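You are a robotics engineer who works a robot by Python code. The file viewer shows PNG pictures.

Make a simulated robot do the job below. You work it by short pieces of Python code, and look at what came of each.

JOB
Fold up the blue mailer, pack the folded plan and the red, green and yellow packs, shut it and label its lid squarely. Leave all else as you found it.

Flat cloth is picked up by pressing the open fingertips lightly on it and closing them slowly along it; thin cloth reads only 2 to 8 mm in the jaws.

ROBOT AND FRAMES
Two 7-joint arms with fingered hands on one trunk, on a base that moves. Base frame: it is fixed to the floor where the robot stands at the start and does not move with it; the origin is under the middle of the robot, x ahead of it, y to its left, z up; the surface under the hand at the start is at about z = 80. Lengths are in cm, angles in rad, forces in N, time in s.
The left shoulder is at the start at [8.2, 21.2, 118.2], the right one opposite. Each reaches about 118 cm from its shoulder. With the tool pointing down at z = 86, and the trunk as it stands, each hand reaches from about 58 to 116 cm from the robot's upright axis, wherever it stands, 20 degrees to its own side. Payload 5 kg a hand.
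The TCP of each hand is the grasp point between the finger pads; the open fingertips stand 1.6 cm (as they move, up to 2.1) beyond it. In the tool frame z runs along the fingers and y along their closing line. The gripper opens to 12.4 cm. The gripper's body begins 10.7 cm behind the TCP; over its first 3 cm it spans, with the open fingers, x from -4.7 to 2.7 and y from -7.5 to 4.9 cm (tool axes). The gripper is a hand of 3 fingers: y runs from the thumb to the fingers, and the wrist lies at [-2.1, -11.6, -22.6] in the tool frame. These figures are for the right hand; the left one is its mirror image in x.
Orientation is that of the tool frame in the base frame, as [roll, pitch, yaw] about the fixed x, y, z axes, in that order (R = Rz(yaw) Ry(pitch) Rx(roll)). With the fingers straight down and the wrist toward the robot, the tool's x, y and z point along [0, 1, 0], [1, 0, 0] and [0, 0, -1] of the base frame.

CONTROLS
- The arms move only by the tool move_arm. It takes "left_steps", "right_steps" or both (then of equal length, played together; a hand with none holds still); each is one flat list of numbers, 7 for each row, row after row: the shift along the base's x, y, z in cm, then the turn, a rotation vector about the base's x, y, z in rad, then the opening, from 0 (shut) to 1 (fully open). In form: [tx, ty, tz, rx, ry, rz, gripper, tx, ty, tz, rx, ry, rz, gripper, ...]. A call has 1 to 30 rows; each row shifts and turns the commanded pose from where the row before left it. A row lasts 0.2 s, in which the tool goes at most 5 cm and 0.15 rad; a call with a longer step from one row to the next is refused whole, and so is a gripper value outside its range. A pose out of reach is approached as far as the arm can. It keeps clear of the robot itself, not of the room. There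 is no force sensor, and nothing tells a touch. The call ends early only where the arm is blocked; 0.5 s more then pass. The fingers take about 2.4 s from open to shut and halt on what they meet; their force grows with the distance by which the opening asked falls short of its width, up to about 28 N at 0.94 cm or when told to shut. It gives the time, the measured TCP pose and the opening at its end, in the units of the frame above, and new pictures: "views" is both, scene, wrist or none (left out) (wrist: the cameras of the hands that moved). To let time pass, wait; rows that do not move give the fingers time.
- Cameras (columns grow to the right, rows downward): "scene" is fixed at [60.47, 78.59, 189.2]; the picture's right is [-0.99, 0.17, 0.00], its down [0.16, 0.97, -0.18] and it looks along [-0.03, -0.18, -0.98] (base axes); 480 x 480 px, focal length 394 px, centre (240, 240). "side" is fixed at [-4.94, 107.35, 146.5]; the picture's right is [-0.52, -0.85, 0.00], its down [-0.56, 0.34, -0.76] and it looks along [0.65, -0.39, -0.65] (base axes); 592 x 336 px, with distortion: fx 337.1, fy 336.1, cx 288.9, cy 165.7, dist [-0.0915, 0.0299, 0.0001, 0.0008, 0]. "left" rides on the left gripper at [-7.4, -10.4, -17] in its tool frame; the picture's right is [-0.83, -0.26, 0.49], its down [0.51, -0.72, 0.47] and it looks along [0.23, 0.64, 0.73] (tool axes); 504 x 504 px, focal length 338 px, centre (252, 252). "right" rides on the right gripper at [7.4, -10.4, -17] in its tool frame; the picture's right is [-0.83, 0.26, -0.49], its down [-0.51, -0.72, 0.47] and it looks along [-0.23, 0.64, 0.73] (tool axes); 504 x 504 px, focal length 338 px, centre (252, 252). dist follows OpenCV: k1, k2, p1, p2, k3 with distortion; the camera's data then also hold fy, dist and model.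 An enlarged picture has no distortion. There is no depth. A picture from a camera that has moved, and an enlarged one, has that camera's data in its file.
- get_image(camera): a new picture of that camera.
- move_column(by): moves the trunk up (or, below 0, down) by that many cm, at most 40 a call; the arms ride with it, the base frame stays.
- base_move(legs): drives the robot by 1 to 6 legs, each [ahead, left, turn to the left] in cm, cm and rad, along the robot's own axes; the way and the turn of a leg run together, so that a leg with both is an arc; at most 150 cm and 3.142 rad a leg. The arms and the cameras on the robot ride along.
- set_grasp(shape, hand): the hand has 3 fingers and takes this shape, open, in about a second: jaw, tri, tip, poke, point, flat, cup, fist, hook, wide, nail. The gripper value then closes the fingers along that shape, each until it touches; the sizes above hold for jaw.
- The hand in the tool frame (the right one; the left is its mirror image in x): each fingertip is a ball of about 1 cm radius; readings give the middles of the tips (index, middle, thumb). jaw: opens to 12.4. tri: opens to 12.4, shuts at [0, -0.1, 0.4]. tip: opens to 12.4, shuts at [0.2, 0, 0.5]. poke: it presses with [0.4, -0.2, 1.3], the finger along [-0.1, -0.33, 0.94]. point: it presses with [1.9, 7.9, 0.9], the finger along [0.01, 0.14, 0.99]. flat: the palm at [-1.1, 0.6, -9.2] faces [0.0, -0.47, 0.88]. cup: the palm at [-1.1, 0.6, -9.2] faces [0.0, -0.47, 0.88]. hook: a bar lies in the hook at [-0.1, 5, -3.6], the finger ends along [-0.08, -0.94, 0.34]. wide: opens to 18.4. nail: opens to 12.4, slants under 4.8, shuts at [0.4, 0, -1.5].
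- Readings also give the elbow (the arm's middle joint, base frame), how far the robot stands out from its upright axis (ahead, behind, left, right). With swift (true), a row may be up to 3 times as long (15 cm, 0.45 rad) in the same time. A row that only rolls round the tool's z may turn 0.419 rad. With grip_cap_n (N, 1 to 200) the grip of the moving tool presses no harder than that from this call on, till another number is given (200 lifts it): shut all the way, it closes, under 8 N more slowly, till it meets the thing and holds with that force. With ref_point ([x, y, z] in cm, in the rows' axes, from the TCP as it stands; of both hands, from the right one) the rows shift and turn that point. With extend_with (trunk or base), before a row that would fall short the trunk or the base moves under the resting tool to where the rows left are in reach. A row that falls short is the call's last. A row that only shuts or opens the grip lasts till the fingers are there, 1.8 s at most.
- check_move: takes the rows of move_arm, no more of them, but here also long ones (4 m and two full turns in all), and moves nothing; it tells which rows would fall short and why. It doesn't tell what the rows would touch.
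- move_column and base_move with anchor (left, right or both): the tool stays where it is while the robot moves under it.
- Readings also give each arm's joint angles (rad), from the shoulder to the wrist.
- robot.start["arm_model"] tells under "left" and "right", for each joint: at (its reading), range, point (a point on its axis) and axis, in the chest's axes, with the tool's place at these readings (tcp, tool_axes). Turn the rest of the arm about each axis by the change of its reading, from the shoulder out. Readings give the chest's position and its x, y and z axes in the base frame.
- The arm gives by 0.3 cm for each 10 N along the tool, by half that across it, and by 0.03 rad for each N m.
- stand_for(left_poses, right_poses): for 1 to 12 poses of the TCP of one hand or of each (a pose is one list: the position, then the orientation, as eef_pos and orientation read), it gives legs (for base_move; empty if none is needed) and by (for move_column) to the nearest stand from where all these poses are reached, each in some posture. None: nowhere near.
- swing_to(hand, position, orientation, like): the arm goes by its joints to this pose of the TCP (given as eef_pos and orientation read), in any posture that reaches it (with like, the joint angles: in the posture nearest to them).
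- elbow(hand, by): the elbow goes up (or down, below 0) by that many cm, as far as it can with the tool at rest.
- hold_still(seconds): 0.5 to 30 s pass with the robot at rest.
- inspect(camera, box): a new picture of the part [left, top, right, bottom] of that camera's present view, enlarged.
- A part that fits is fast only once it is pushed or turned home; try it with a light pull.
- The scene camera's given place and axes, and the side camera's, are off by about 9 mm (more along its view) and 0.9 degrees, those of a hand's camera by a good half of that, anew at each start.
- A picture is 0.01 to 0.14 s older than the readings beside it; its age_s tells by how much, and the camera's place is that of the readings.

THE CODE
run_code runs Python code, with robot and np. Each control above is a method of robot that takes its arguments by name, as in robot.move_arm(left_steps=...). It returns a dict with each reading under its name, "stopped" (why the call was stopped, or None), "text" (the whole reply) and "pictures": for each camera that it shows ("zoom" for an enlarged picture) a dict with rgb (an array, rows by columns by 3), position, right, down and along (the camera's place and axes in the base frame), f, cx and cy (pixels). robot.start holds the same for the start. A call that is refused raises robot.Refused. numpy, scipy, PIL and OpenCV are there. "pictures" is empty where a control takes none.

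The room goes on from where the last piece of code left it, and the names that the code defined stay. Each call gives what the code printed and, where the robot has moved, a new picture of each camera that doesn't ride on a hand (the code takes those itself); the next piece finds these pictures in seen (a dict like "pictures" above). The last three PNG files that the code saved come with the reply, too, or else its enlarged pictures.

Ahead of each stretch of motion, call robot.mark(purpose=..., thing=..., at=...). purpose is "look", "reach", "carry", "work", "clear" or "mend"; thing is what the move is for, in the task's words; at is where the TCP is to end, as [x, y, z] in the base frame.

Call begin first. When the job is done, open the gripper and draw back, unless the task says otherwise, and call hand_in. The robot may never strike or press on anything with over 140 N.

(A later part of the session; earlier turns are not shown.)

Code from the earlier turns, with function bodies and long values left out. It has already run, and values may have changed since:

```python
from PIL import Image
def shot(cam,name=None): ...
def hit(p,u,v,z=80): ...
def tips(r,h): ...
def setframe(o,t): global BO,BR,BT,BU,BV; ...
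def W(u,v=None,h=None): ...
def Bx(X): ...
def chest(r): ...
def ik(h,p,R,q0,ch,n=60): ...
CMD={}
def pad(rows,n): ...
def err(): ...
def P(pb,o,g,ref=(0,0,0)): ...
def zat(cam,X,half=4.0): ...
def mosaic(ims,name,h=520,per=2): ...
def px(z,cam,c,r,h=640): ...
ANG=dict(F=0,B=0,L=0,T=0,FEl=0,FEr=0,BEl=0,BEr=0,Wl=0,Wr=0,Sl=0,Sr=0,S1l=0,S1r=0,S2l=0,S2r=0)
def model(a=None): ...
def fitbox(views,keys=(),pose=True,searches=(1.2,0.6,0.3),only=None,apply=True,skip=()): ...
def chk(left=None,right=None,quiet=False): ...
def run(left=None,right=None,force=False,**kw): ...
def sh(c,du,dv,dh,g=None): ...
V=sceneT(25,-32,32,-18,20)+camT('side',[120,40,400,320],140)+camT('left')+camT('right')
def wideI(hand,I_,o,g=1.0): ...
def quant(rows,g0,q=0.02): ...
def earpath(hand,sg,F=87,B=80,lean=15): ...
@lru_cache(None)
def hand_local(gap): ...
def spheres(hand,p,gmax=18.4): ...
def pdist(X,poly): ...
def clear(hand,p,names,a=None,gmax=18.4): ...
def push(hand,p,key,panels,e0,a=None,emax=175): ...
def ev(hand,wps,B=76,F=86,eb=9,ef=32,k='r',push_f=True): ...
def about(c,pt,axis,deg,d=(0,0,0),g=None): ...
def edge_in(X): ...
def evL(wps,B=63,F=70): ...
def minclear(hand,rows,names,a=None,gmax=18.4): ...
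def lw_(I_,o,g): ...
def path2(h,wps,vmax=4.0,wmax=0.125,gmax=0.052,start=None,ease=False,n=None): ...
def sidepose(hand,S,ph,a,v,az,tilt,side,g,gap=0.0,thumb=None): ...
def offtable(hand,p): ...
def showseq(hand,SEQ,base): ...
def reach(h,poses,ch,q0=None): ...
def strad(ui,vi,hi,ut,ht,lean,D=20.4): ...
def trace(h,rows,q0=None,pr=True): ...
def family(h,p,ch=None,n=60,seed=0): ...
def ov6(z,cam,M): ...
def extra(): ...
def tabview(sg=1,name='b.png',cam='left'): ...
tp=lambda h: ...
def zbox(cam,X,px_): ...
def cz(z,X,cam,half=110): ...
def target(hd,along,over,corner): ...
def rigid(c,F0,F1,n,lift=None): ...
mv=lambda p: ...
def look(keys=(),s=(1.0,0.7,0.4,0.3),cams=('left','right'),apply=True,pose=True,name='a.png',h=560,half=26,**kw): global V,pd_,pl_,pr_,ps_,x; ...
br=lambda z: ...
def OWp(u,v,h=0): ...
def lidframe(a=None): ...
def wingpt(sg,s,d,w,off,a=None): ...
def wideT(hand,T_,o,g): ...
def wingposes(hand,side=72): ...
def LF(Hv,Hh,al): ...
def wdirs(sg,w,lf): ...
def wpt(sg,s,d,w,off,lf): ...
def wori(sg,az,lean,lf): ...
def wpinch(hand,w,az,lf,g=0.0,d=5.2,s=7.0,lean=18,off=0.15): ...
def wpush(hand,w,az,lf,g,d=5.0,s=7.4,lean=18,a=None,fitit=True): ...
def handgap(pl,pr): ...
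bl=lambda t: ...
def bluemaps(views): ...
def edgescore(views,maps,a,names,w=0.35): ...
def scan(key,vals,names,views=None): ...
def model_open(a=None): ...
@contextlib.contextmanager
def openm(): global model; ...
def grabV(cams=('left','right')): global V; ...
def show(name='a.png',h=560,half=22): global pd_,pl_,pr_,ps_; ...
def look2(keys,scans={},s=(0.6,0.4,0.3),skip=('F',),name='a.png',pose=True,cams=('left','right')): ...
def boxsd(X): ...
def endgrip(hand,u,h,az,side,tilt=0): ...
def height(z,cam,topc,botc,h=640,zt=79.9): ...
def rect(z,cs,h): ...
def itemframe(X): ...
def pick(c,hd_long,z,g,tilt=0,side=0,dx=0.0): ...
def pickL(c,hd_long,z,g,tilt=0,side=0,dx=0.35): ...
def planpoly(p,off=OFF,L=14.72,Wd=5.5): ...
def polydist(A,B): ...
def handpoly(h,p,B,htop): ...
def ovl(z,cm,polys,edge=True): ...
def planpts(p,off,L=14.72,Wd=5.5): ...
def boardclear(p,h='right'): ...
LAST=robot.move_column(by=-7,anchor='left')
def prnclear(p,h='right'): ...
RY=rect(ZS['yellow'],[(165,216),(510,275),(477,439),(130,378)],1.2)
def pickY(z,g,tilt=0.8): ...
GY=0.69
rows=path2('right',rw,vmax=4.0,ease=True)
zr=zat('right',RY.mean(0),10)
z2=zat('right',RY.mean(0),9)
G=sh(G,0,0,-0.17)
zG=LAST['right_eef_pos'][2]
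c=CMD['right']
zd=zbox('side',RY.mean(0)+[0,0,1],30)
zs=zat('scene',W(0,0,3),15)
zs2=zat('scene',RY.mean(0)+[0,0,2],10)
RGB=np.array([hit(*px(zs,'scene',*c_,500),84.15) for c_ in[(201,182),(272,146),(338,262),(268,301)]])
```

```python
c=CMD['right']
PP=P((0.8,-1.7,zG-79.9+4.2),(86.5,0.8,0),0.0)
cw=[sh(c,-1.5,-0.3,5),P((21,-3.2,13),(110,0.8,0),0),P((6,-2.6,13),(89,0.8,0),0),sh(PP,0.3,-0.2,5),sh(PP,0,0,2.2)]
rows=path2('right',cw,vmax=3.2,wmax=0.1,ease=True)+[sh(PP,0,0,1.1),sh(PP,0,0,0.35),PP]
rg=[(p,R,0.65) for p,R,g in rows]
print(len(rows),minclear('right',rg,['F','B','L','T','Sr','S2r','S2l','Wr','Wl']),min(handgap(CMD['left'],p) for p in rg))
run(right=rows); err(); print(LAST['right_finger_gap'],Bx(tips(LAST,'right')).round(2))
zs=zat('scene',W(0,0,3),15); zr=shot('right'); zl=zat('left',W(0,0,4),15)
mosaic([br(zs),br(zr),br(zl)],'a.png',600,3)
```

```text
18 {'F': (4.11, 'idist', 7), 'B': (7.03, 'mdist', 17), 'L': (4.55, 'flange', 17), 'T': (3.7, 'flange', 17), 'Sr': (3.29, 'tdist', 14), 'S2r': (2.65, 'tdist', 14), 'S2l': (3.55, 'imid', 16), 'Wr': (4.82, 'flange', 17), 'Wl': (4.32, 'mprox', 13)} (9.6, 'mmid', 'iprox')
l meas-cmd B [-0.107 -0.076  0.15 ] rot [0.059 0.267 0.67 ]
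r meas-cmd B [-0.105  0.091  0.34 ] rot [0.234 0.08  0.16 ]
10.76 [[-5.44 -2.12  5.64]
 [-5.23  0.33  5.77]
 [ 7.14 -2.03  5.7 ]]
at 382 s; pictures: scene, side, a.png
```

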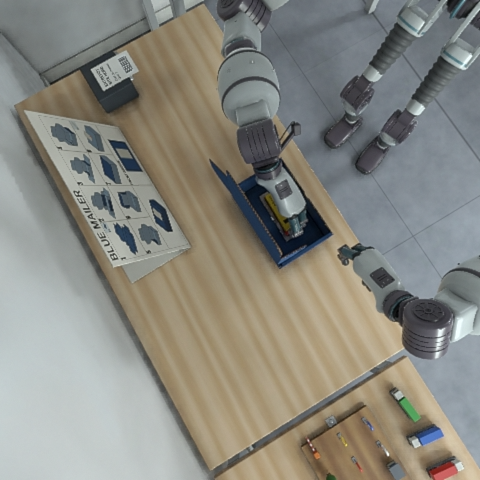

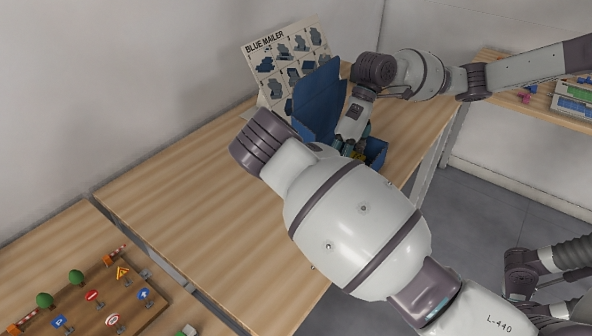

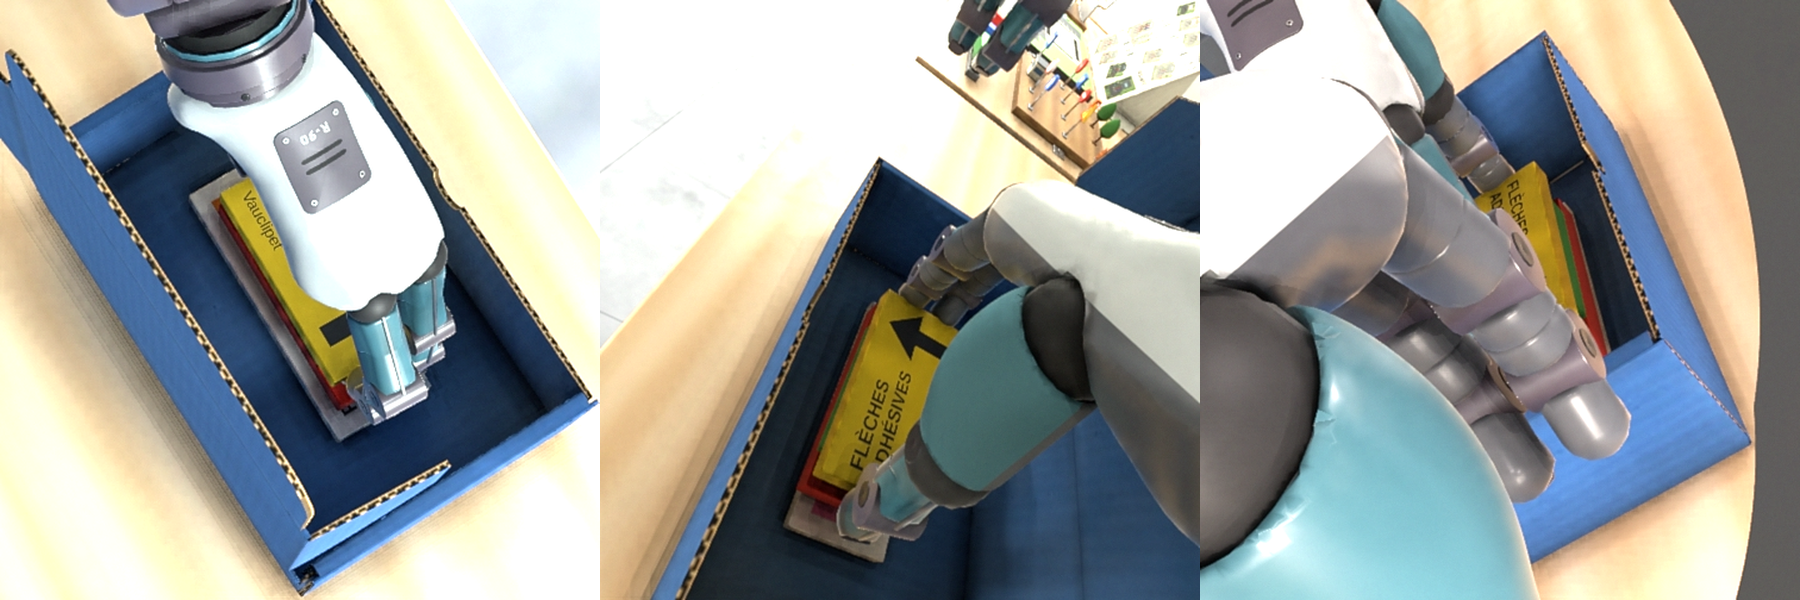

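```python
ANG.update(Wl=87,Wr=0,T=0)
grabV(('right',))
with openm(): fitbox(V,['L','B','Wr','T'],True,(0.5,0.4,0.3),skip=('F','Wl'))
print(np.degrees(BT),Bx(np.array([*LAST['robot x, y, heading'][:2],80])).round(1))
lf0=lidframe(); c=CMD['right']
PLW=P((-12.0,-3.2,4.6),(-90,5,0),0.0)
lw=path2('left',[sh(PLW,-1.5,-0.3,7.5,0.27),sh(PLW,0,0,4.5,0.27),sh(PLW,0,0,0,0.27)],vmax=2.5,ease=True)
G0=wpinch('right',0,0,lf0,0.2)
rw=[sh(c,0,-0.3,3.5,0.66),sh(c,3,-1.5,7.5,0.62),P((19,-5,16),(55,0,25),0.5),P((27,3,17),(15,0,58),0.35),wpinch('right',0,0,lf0,0.3,d=10),G0]
rr=path2('right',rw,vmax=3.2,start=sh(c,0,0,0,0.66),ease=True); print(len(lw),len(rr))
print(minclear('right',rr,['F','B','L','T','Sr','Wr','Wl','table']),minclear('left',lw,['F','Sl','S2l','Wl']))
lw2=[CMD['left']]*6+lw
print(min(handgap(a,b) for a,b in zip(pad(lw2,len(rr)),rr)))
lf1=lidframe({'L':ANG['L']-3}); A1={'L':ANG['L']-3}
TWr=[wpinch('right',15,22,lf0),wpinch('right',35,45,lf1),wpinch('right',52,61,lf1),wpinch('right',68,68,lf1)]
PSr=[(74,63,0.12,5.0,7.0,3),(86,57,0.27,5.2,6.9,3),(104,51,0.42,5.3,6.7,4),(126,48,0.5,5.3,6.7,4),(150,48,0.5,5.3,6.7,2),(176,48,0.5,5.3,6.7,-2)]
PUr=[wpush('right',w,az,lidframe({'L':L_}),g,d,s,a={'L':L_}) for w,az,g,d,s,L_ in PSr]
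tw=path2('right',TWr,vmax=1.0,wmax=0.1,start=G0[:2]+(0,),ease=True); pu=path2('right',PUr,vmax=1.3,gmax=0.045,start=TWr[-1],ease=True)
q=np.array(LAST['right_joint angles']); Q=[]
for p in rr+tw+pu: q=trace('right',[p],q,False); Q.append(q)
print(np.array(Q)[::4].round(2)); print(chk(left=lw,right=rr+tw+pu),min(handgap(sh(PLW,0,0,0,0.08),p) for p in tw+pu))
```

```text
fit n 444 med 0.082 d [-0.026 -0.038 -0.511] {'L': (5.3, 0.3), 'B': (83.3, 0.2), 'Wr': (-6.8, 0.4), 'T': (0.0, 0.7)} sd [0.014 0.013 0.065]
22.171184758900605 [ 22.2 -69.9   0.1]
9 22
{'F': (4.33, 'idist', 0), 'B': (6.48, 'mdist', 21), 'L': (4.3, 'idist', 21), 'T': (3.87, 'flange', 0), 'Sr': (3.24, 'tdist', 0), 'Wr': (1.2, 'mdist', 21), 'Wl': (4.75, 'mmid', 1), 'table': (6.11, 'tdist', 0)} {'F': (2.41, 'imid', 8), 'Sl': (2.12, 'tdist', 6), 'S2l': (2.0, 'mdist', 6), 'Wl': (1.47, 'palm', 8)}
(9.6, 'mmid', 'iprox')
[[ 1.28  0.48 -0.83  1.74  1.16 -1.31 -0.34]
 [ 1.25  0.62 -0.7   1.92  1.27 -1.38 -0.11]
 [ 1.06  0.83 -0.49  2.    1.42 -1.32  0.21]
 [ 0.82  0.91 -0.26  1.98  1.51 -1.07  0.41]
 [ 0.64  0.87 -0.11  1.94  1.47 -0.84  0.69]
 [ 0.71  0.62 -0.2   1.88  1.11 -0.68  1.  ]
 [ 0.62  0.44 -0.12  2.02  0.59 -0.77  1.32]
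 [ 0.55  0.09 -0.08  2.15 -0.03 -0.96  1.51]
 [ 0.52 -0.24 -0.12  2.15 -0.65 -1.01  1.67]
 [ 0.5  -0.39 -0.17  2.09 -1.02 -1.01  1.84]
 [ 0.45 -0.34 -0.21  2.14 -0.89 -0.98  1.78]
 [ 0.42 -0.3  -0.25  2.16 -0.77 -0.95  1.73]
 [ 0.45 -0.29 -0.29  2.13 -0.71 -0.95  1.7 ]
 [ 0.57 -0.33 -0.25  2.05 -0.66 -1.06  1.65]]
CHECK: every row is in reach
True (5.3, 'mprox', 'tdist')
at 382 s; pictures: scene, side, 3057_zoom.png, 3058_zoom.png, 3059_zoom.png
```

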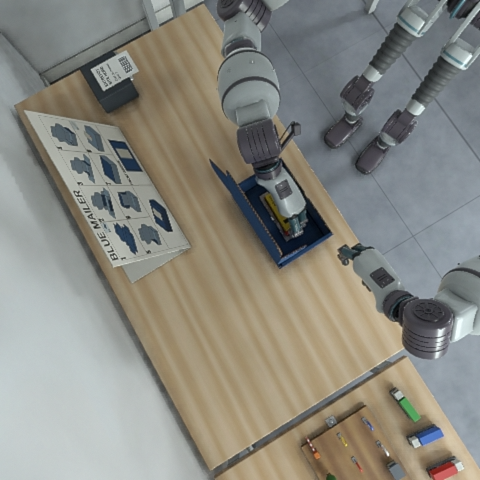

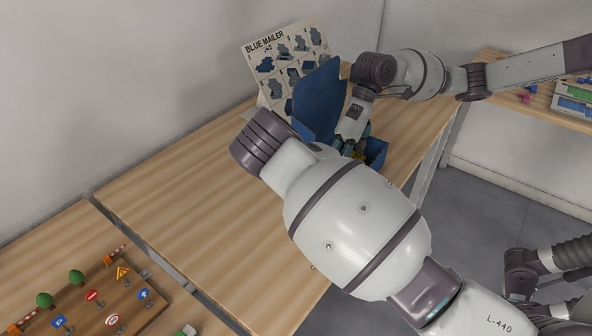

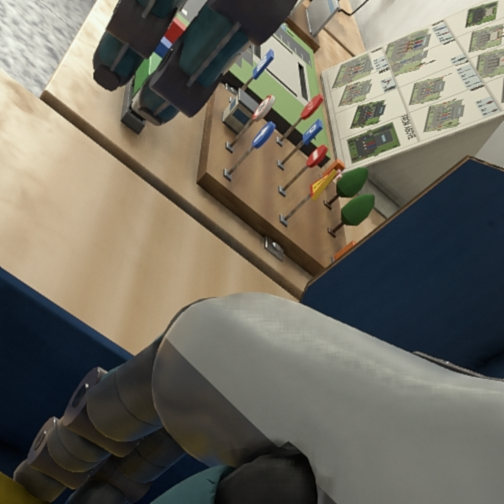

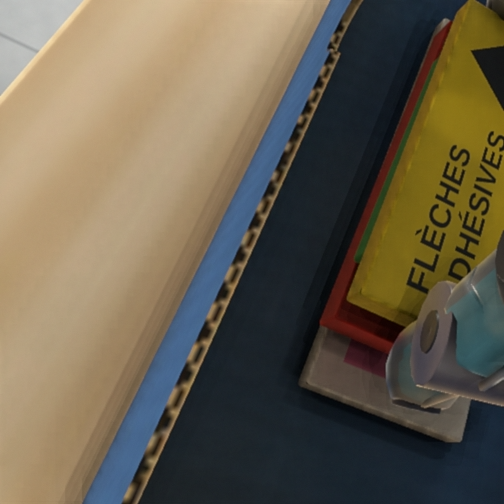

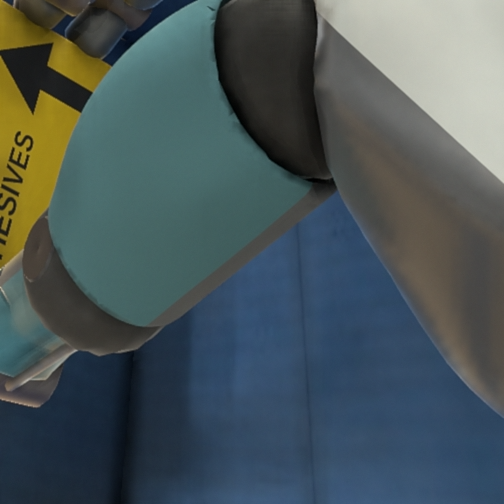

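```python
def Aof(al,B=None):
    B=ANG['B'] if B is None else B; return {'B':B,'L':90+al-B}
def tdirs(T,lf):
    T=np.radians(T); return lf[1]*np.cos(T)+lf[2]*np.sin(T), -lf[2]*np.cos(T)+lf[1]*np.sin(T)
def tpt(u,r,T,off,lf):
    et,nt=tdirs(T,lf); return lf[0]+[u,0,0]+15.48*lf[1]+r*et+off*nt
def tpinch(T,tilt,al,g=0,r=5.3,u=2.0,side=20,B=None,off=0.15):
    return P(tpt(u,r,T,off,lidframe(Aof(al,B))),(0,tilt,side),g)
def tpush(T,tilt,al,g,r=5.0,u=1.2,side=10,B=None,az=0,hand='right'):
    a={**Aof(al,B),'T':T}; lf=lidframe(a); I_=tpt(u,r,T,1.15,lf); nt=tdirs(T,lf)[1]; Mt=model(a)['T']
    for _ in range(8):
        p=wideI(hand,I_,(az,tilt,side),g); X,r_,N=spheres(hand,p); m=np.array([n[0] in'im' for n in N]); dd,C=pdist(X[m],Mt); dd=(dd+0.1)*np.sign((X[m]-C)@nt)-0.1-r_[m]; j=dd.argmin()
        if abs(dd[j])<0.02: break
        I_=I_-nt*dd[j]*0.9
    return p,a,str(N[m][j])
TT=[tpinch(0,0,-1.5,0.2),tpinch(0,0,-1.5),tpinch(25,35,0),tpinch(55,65,2),tpinch(92,86,3)]
TU=[tpush(*s) for s in[(102,80,3,0.15),(116,70,4,0.3),(106,65,15,0.3),(105,62,30,0.3),(105,58,45,0.3),(105,55,58,0.3),(104,53,66,0.3)]]
for p,a,n in TU: print(Bx(p[0]).round(1),n,{k:v[:2] for k,v in minclear('right',[p],['F','L','Wl','Wr','Sr','table'],{**a,'Wr':88}).items()},clear('right',p,['T'],a)['T'][:2],round(float(min(pdist(spheres('right',p)[0][np.array([n[0]=='t' for n in spheres('right',p)[2]])],model(a)['T'])[0])),1))
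seq=path2('right',TT+[t[0] for t in TU],vmax=2,start=TT[0])
q=np.array([0.9,0.6,-0.9,2.0,0.35,-1.2,1.3]); Q=[]
for p in seq: q,e,pts=ik('right',p[0],p[1],q,chest(LAST)); Q.append([*q,e,*Bx(pts[3])])
np.set_printoptions(suppress=True,linewidth=170); print(np.array(Q)[::3].round(2))
print(chk(right=path2('right',[sh(c,0,0,20),sh(TT[0],0,0,5)])+seq))
```

```text
[ 2.1  2.2 21. ] mdist {'F': (8.03, 'flange'), 'L': (3.6, 'mdist'), 'Wl': (11.76, 'idist'), 'Wr': (6.96, 'mdist'), 'Sr': (8.7, 'flange'), 'table': (7.39, 'flange')} (-0.01, 'mdist') 2.8
[ 2.1  1.2 18.7] mdist {'F': (8.11, 'tbase'), 'L': (3.62, 'mdist'), 'Wl': (11.61, 'idist'), 'Wr': (6.73, 'mdist'), 'Sr': (10.66, 'flange'), 'table': (9.26, 'flange')} (-0.0, 'mdist') 4.8
[ 2.1 -2.1 18.3] mdist {'F': (6.86, 'tdist'), 'L': (3.74, 'mdist'), 'Wl': (11.74, 'idist'), 'Wr': (6.89, 'mdist'), 'Sr': (11.08, 'tdist'), 'table': (11.0, 'flange')} (-0.0, 'mdist') 4.8
[ 2.1 -5.5 15.7] mdist {'F': (3.18, 'tdist'), 'L': (3.4, 'mmid'), 'Wl': (11.76, 'idist'), 'Wr': (6.92, 'mdist'), 'Sr': (9.89, 'tdist'), 'table': (9.7, 'flange')} (-0.0, 'mdist') 4.9
[ 2.1 -8.2 12.2] mdist {'F': (1.15, 'tdist'), 'L': (2.92, 'mmid'), 'Wl': (11.77, 'idist'), 'Wr': (6.87, 'mmid'), 'Sr': (9.3, 'tdist'), 'table': (7.76, 'tdist')} (-0.0, 'mdist') 5.5
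[ 2.1 -9.6  8.8] mdist {'F': (2.52, 'tdist'), 'L': (2.56, 'mmid'), 'Wl': (11.76, 'idist'), 'Wr': (6.7, 'mmid'), 'Sr': (8.23, 'mdist'), 'table': (4.45, 'tdist')} (-0.0, 'mdist') 6.2
[  2.1 -10.1   6.7] mdist {'F': (0.32, 'mdist'), 'L': (2.24, 'mmid'), 'Wl': (11.77, 'imid'), 'Wr': (6.62, 'mmid'), 'Sr': (7.63, 'mdist'), 'table': (2.36, 'tdist')} (-0.0, 'mdist') 6.5
[[  1.5    0.42  -0.73   1.82   0.6   -1.69   1.23   0.    46.1  -14.18  23.9 ]
 [  1.5    0.42  -0.74   1.82   0.59  -1.68   1.23   0.    46.21 -14.22  23.84]
 [  1.43   0.49  -0.86   2.02   0.24  -1.54   1.29   0.    49.86 -16.14  21.39]
 [  1.34   0.55  -1.     2.14  -0.21  -1.4    1.37   0.    52.76 -18.71  18.49]
 [  1.23   0.58  -1.13   2.12  -0.75  -1.26   1.51   0.    54.89 -21.87  15.29]
 [  1.16   0.59  -1.24   1.96  -1.32  -1.2    1.77   0.    55.65 -24.3   12.91]
 [  1.11   0.5   -1.21   1.96  -1.25  -1.34   1.58   0.    52.14 -25.59  10.22]
 [  1.08   0.49  -1.18   2.02  -1.08  -1.36   1.49   0.    51.89 -26.58   9.24]
 [  1.02   0.46  -1.19   2.12  -1.02  -1.45   1.4    0.    51.5  -28.81   7.3 ]
 [  0.95   0.45  -1.22   2.14  -1.02  -1.49   1.41   0.    51.56 -31.5    5.41]
 [  0.89   0.44  -1.24   2.1   -1.01  -1.49   1.46   0.    51.95 -33.77   4.11]]
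CHECK: every row is in reach
True
at 382 s; pictures: scene, side
```

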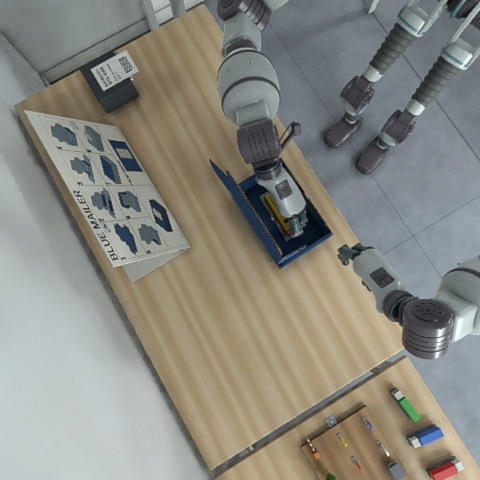

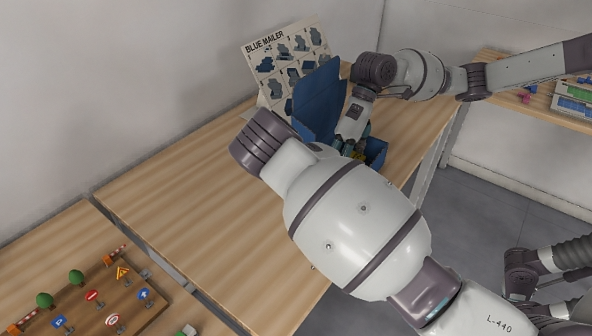

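```python
c=CMD['right']
robot.mark(purpose='clear',thing='yellow pack',at=[float(v) for v in sh(c,3,-1.5,7.5)[0]])
run(right=[sh(c,0,0,0.2,0.66)]); print(LAST['right_finger_gap'])
c=CMD['right']
G0=wpinch('right',-5,0,lf0,0.2,d=5.4,s=7.4)
rw=[sh(c,0,-0.3,3.5,0.66),sh(c,3,-1.5,7.5,0.62),P((19,-5,16),(55,0,25),0.5),P((27,3,17),(15,0,58),0.35),wpinch('right',-5,0,lf0,0.3,d=10,s=7.8),G0]
rr=path2('right',rw,vmax=3.2,ease=True)
PLW=P((-12.0,-3.5,4.6),(-90,5,0),0.0)
lw=[CMD['left']]*8+path2('left',[sh(PLW,-1.5,-0.3,7.5,0.27),sh(PLW,0,0,4.5,0.25),sh(PLW,0,0,0,0.2)],vmax=2.2,ease=True)
robot.mark(purpose='reach',thing='right lid wing of the blue mailer',at=[float(v) for v in G0[0]])
run(left=quant(lw,0.25),right=quant(rr,0.66),grip_cap_n=200); err(); print(LAST['left_finger_gap'],LAST['right_finger_gap'],Bx(tips(LAST,'right')).round(1),Bx(tips(LAST,'left')).round(1))
look2(['L','Wr'],skip=('F','Wl'))
```

```text
10.99
l meas-cmd B [-0.283 -0.038  0.07 ] rot [0.056 0.268 0.518]
r meas-cmd B [-0.062  0.037  0.04 ] rot [ 0.058 -0.047 -0.047]
3.96 4.1 [[15.8 12.4 15.8]
 [16.5 12.3 13.7]
 [16.2  6.6 15.3]] [[ -9.4  -4.2   4.4]
 [ -9.4  -2.1   4.4]
 [-15.2  -3.5   4.1]]
fit n 535 med 0.059 d [0.226 0.054 0.145] {'L': (5.3, 0.1), 'Wr': (-6.4, 0.3)} sd [0.015 0.009 0.061]
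at 387 s; pictures: scene, side, a.png
```

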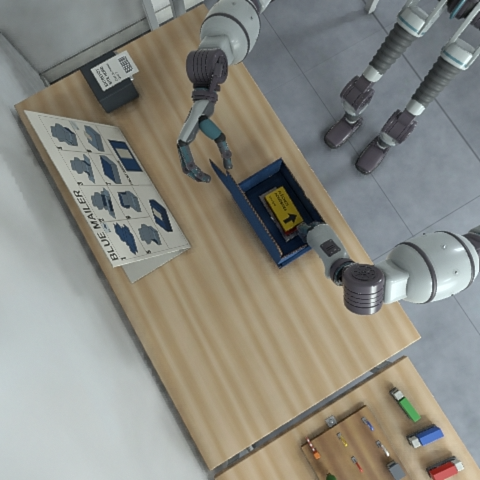

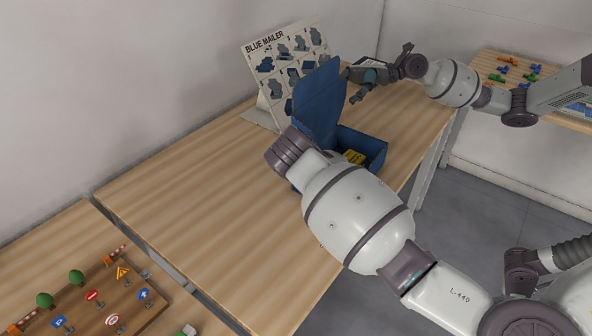

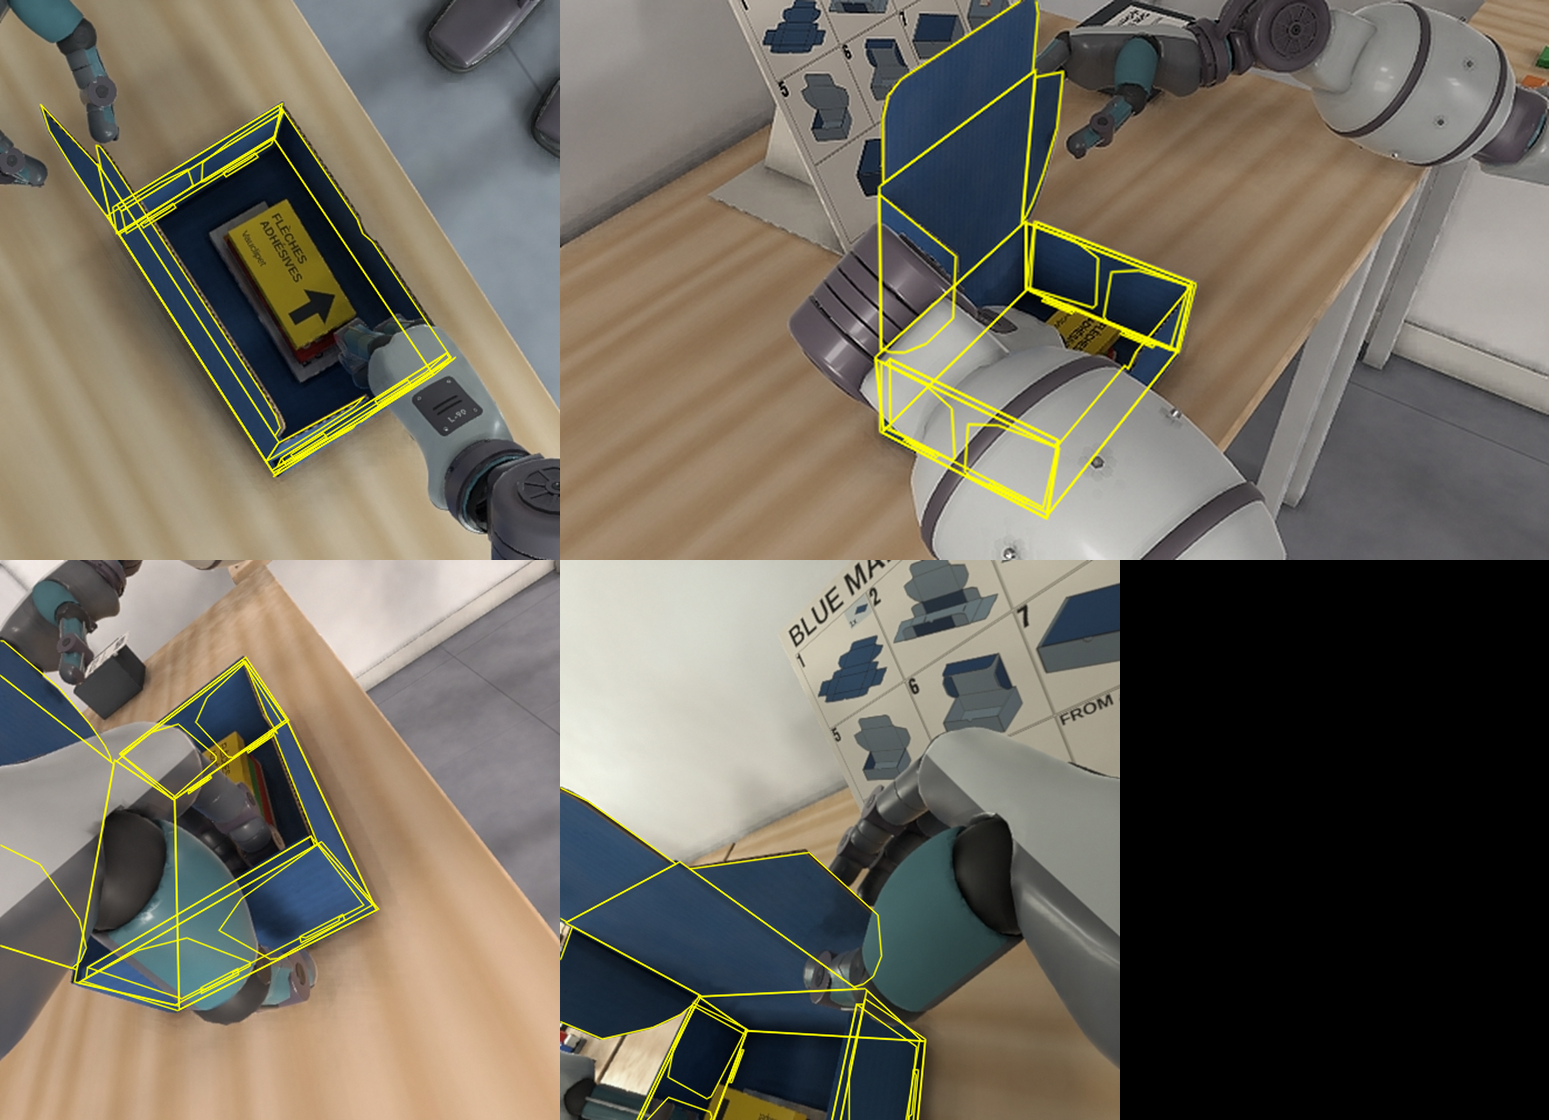

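```python
lf0=lidframe(); A1={'L':ANG['L']-3}; lf1=lidframe(A1)
l=sh(CMD['left'],0.4,0,0); G0=wpinch('right',-5,0,lf0,0.2,d=5.3,s=7.4)
run(left=[l,sh(l,0,0,0,0.0)],right=[G0,sh(G0,0,0,0,0.0)]); print(LAST['left_finger_gap'],LAST['right_finger_gap'])
l=CMD['left']
TWr=[wpinch('right',w,az,lf,0,5.3,7.4) for w,az,lf in[(12,22,lf0),(33,45,lf1),(52,61,lf1),(68,68,lf1)]]
tw=[CMD['right']]+path2('right',TWr,vmax=1.0,wmax=0.1,ease=True)
robot.mark(purpose='work',thing='right lid wing of the blue mailer',at=[float(v) for v in tw[-1][0]])
run(left=[sh(l,0,0,-0.3),sh(l,0,0,-0.55)],right=tw); err(); print(LAST['left_finger_gap'],LAST['right_finger_gap'])
look2(['L','Wr'],{'L':(-20,35,['T']),'Wr':(20,110,['Wr'])},skip=('F','Wl'))
```

```text
0.8 0.01
l meas-cmd B [-0.198 -0.041  0.45 ] rot [0.114 0.268 0.518]
r meas-cmd B [-0.053 -0.064 -0.023] rot [ 0.18  -0.115 -0.161]
0.8 0.01
L 4.5 [4. 5.] 126 16
Wr 67.0 [66. 68.] 138 50
fit n 534 med 0.055 d [0.015 0.121 0.418] {'L': (4.5, 0.1), 'Wr': (68.3, 0.5)} sd [0.011 0.01  0.058]
at 394 s; pictures: scene, side, a.png
```

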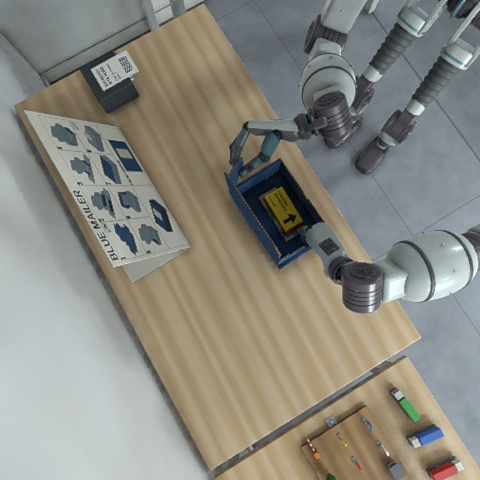

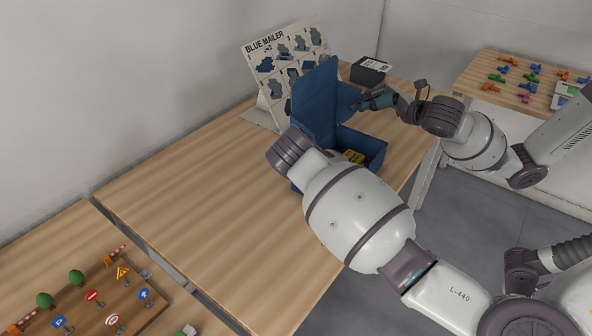

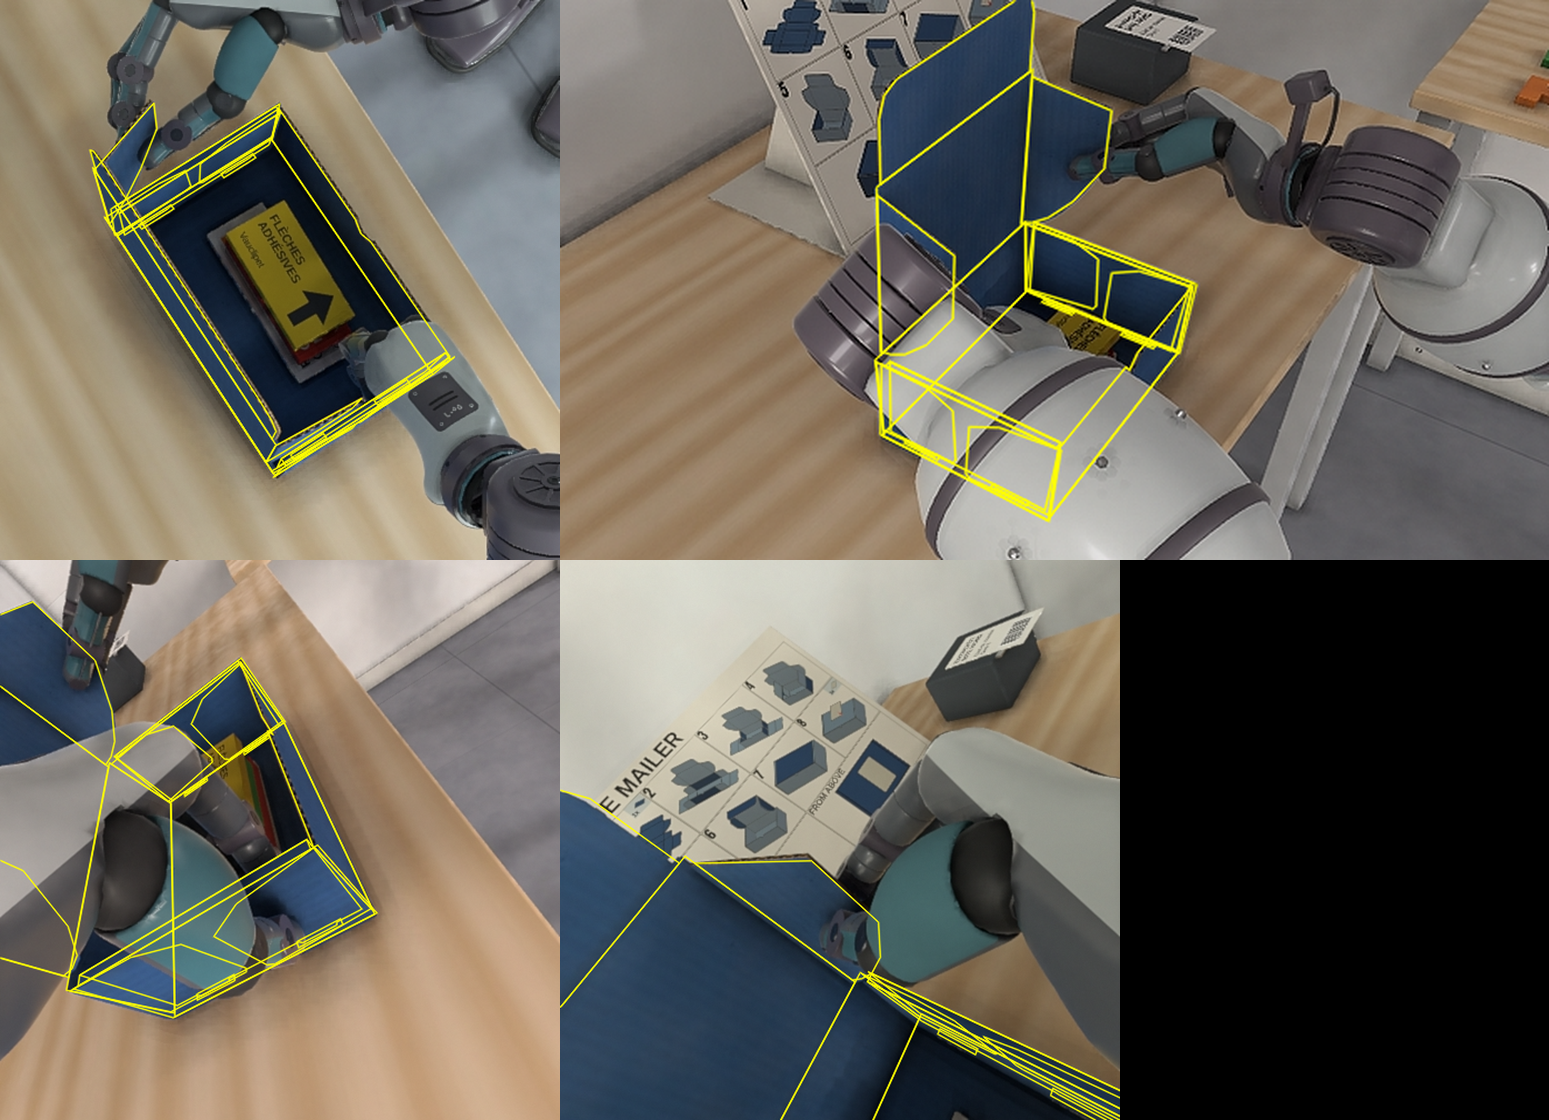

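```python
PSr=[(74,63,0.12,5.0,7.2,5),(86,57,0.27,5.2,6.9,6),(104,51,0.42,5.3,6.7,6),(126,48,0.5,5.3,6.7,4),(150,48,0.5,5.3,6.7,1),(176,48,0.5,5.3,6.7,-3)]
PUr=[wpush('right',w,az,lidframe({'L':L_}),g,d,s,a={'L':L_}) for w,az,g,d,s,L_ in PSr]
pu=quant(path2('right',PUr,vmax=1.3,gmax=0.045,ease=True),0.0); print(len(pu),min(handgap(sh(CMD['left'],0,0,0,0.05),p) for p in pu))
robot.mark(purpose='work',thing='right lid wing of the blue mailer',at=[float(v) for v in pu[-1][0]])
run(right=pu[:10]); print(LAST['right_finger_gap'])
grabV(('left','right'))
with openm():
    scan('L',np.arange(-20,35,1.0),['T']); scan('Wr',np.arange(40,150,2.0),['Wr'])
show('b.png')
assert ANG['Wr']>80 and ANG['L']<22
run(right=pu[10:]); err(); print(LAST['right_finger_gap'],Bx(tips(LAST,'right')).round(1))
ANG['Wr']=170
look2(['L'],{'L':(-30,20,['T'])},skip=('F','Wl','Wr'))
```

```text
17 (5.5, 'mprox', 'tdist')
6.03
L 9.0 [9. 9.] 146 18
Wr 103.0 [102. 104.] 138 30
l meas-cmd B [-0.205 -0.005  0.46 ] rot [0.116 0.267 0.633]
r meas-cmd B [-0.136 -0.147  0.081] rot [ 0.01   0.018 -0.076]
9.07 [[ 5.6  8.3 14.7]
 [ 6.2  7.3 12.5]
 [-2.3  0.6 15.3]]
L -5.5 [-6. -5.] 140 13
fit n 360 med 0.078 d [-0.209  0.284  1.391] {'L': (-4.4, 0.1)} sd [0.015 0.015 0.072]
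at 399 s; pictures: scene, side, b.png, a.png
```

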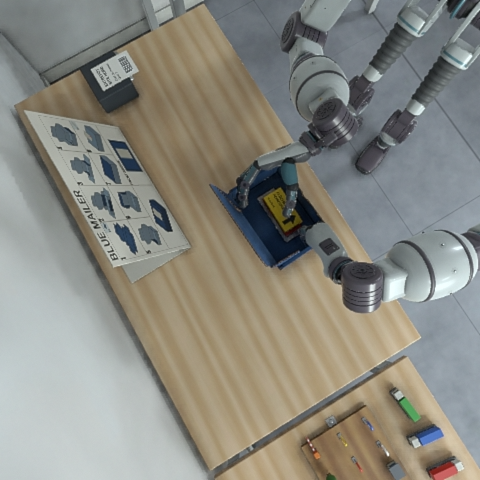

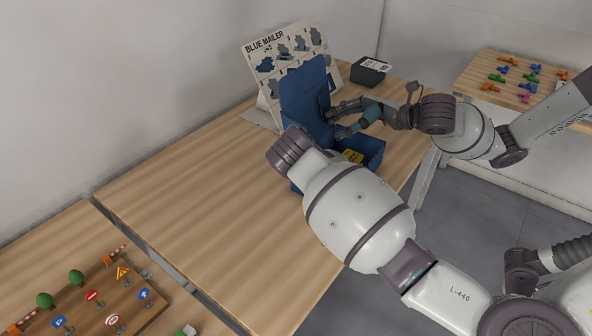

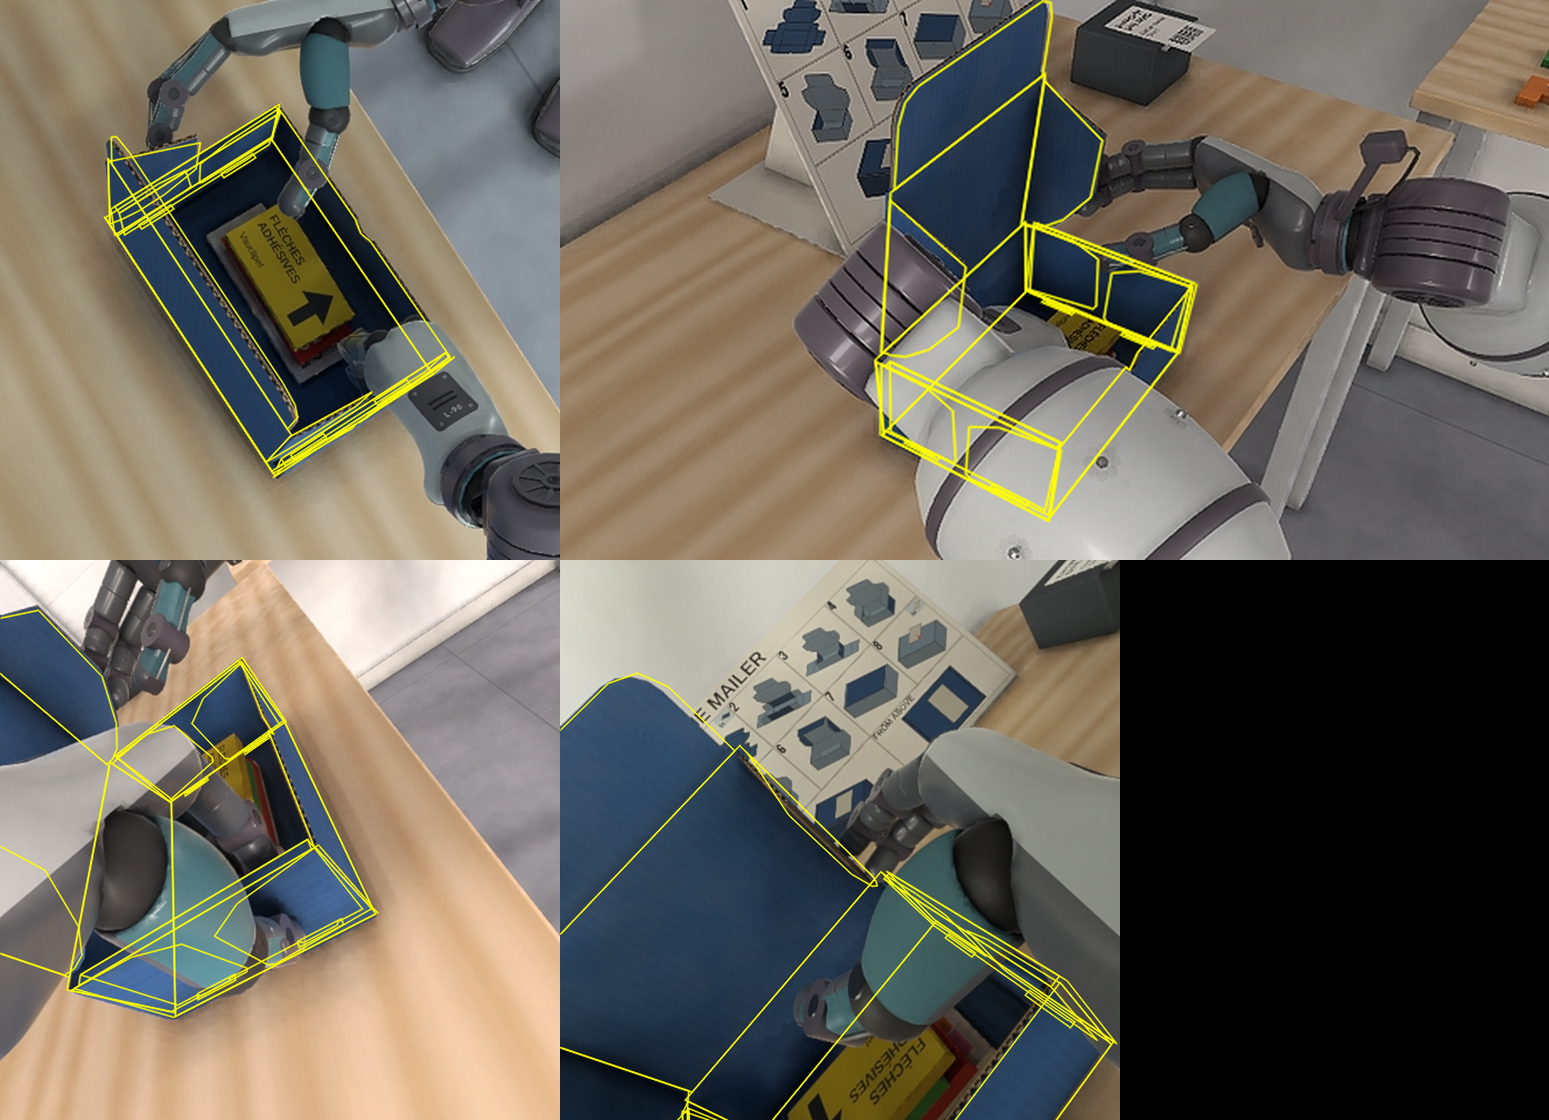

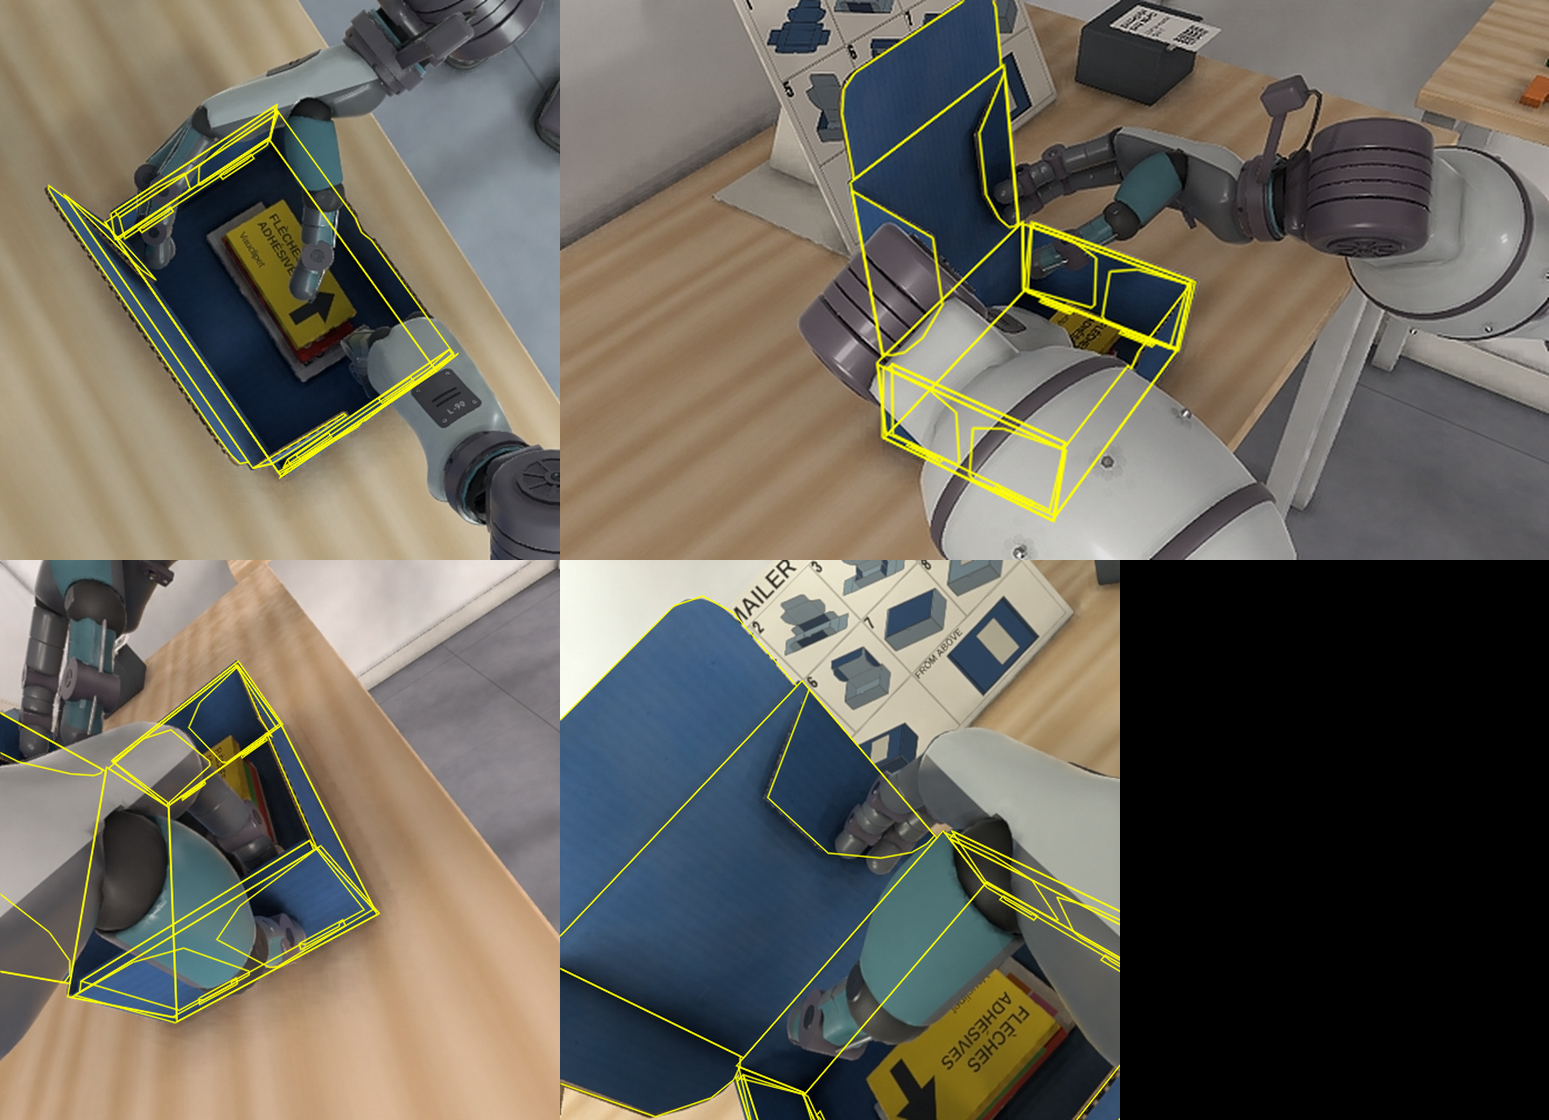

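```python
PS=[(150,48,0.5,5.2,6.8,{'L':-1},18),(122,47,0.5,5.2,6.9,{'L':2},22),(95,46,0.46,5.2,7.0,{'L':4},28),(72,45,0.42,5.4,7.2,{'L':4},35)]
PU=[wpush('right',w,az,lidframe(a),g,d,s,lean=le,a=a) for w,az,g,d,s,a,le in PS]
back=[CMD['right']]*2+path2('right',PU,vmax=1.3,gmax=0.045,ease=True)
ANG.update(L=3,Wr=92)
T0=tpinch(0,0,-3.5,0.28)
up=path2('right',[P((15,-3,21),(-25,0,42),0.4),P((10,0,31),(-8,0,26),0.33),sh(T0,1.5,-2,6.2),sh(T0,0,0,4.2)],vmax=3.2,start=back[-1],ease=True)
print(len(back),len(up),minclear('right',up,['Wr','L','T','Sr']),min(handgap(CMD['left'],p) for p in back+up))
q=np.array(LAST['right_joint angles']); Q=[]
for p in back+up: q=trace('right',[p],q,False); Q.append(q)
print(np.array(Q)[::3].round(2)); print(chk(right=back+up))
```

```text
12 13 {'Wr': (2.74, 'idist', 0), 'L': (5.68, 'idist', 0), 'T': (1.99, 'mdist', 9), 'Sr': (6.11, 'mdist', 0)} (5.6, 'mprox', 'tdist')
[[ 0.83  0.21 -0.65  2.05 -0.47 -1.43  2.2 ]
 [ 0.8   0.24 -0.66  2.09 -0.48 -1.41  2.2 ]
 [ 0.76  0.3  -0.66  2.18 -0.46 -1.43  2.16]
 [ 0.78  0.37 -0.62  2.23 -0.34 -1.51  2.05]
 [ 0.81  0.43 -0.57  2.28 -0.17 -1.58  1.93]
 [ 0.93  0.58 -0.46  2.37  0.27 -1.64  1.66]
 [ 1.27  0.52 -0.52  2.21  0.54 -1.84  1.42]
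 [ 1.48  0.42 -0.6   1.96  0.62 -1.84  1.24]
 [ 1.54  0.36 -0.66  1.76  0.6  -1.73  1.13]]
CHECK: every row is in reach
True
at 399 s; pictures: scene, side
```

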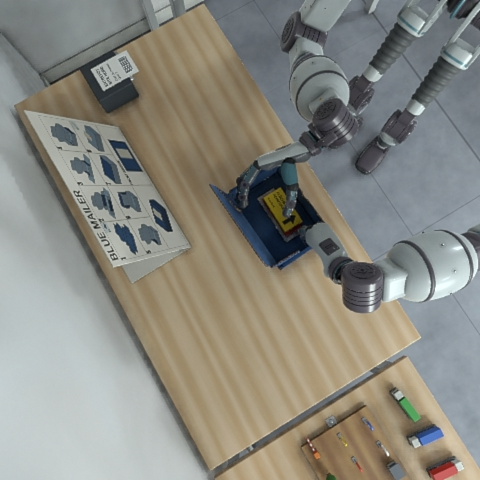

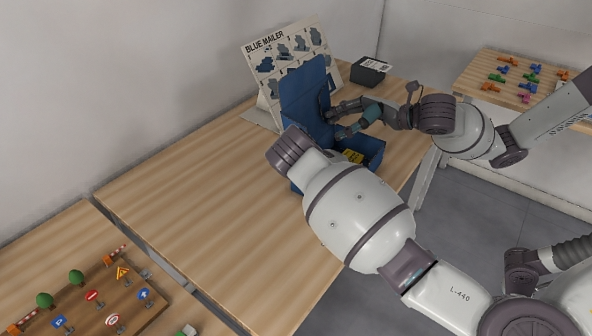

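```python
up=path2('right',[P((15,-3,21),(-25,0,42),0.4),P((10,-1.5,32.5),(-8,0,26),0.33),sh(T0,1.5,-2.5,6.8),sh(T0,0,0,4.5)],vmax=3.2,start=back[-1],ease=True)
print(minclear('right',up,['Wr','L','T']))
robot.mark(purpose='clear',thing='right lid wing of the blue mailer',at=[float(v) for v in back[-1][0]])
run(right=quant(back,CMD['right'][2]))
robot.mark(purpose='reach',thing='tuck flap of the lid',at=[float(v) for v in T0[0]])
run(right=quant(up,CMD['right'][2])); err(); print(LAST['time_s'],LAST['right_finger_gap'])
look2(['L','Wr','Wl'],{'L':(-20,20,['T']),'Wr':(60,120,['Wr'])},skip=('F',))
```

```text
{'Wr': (2.75, 'idist', 0), 'L': (5.63, 'idist', 0), 'T': (2.77, 'mdist', 11)}
l meas-cmd B [-0.205  0.     0.45 ] rot [0.122 0.264 0.633]
r meas-cmd B [-0.105 -0.093  0.021] rot [ 0.032 -0.176  0.227]
405.1 5.24
L 1.0 [1. 1.] 166 8
Wr 91.0 [88. 94.] 100 30
fit n 545 med 0.105 d [ 0.071 -0.123 -0.078] {'L': (0.7, 0.1), 'Wr': (93.2, 0.4), 'Wl': (89.9, 0.3)} sd [0.015 0.018 0.073]
at 405 s; pictures: scene, side, a.png
```

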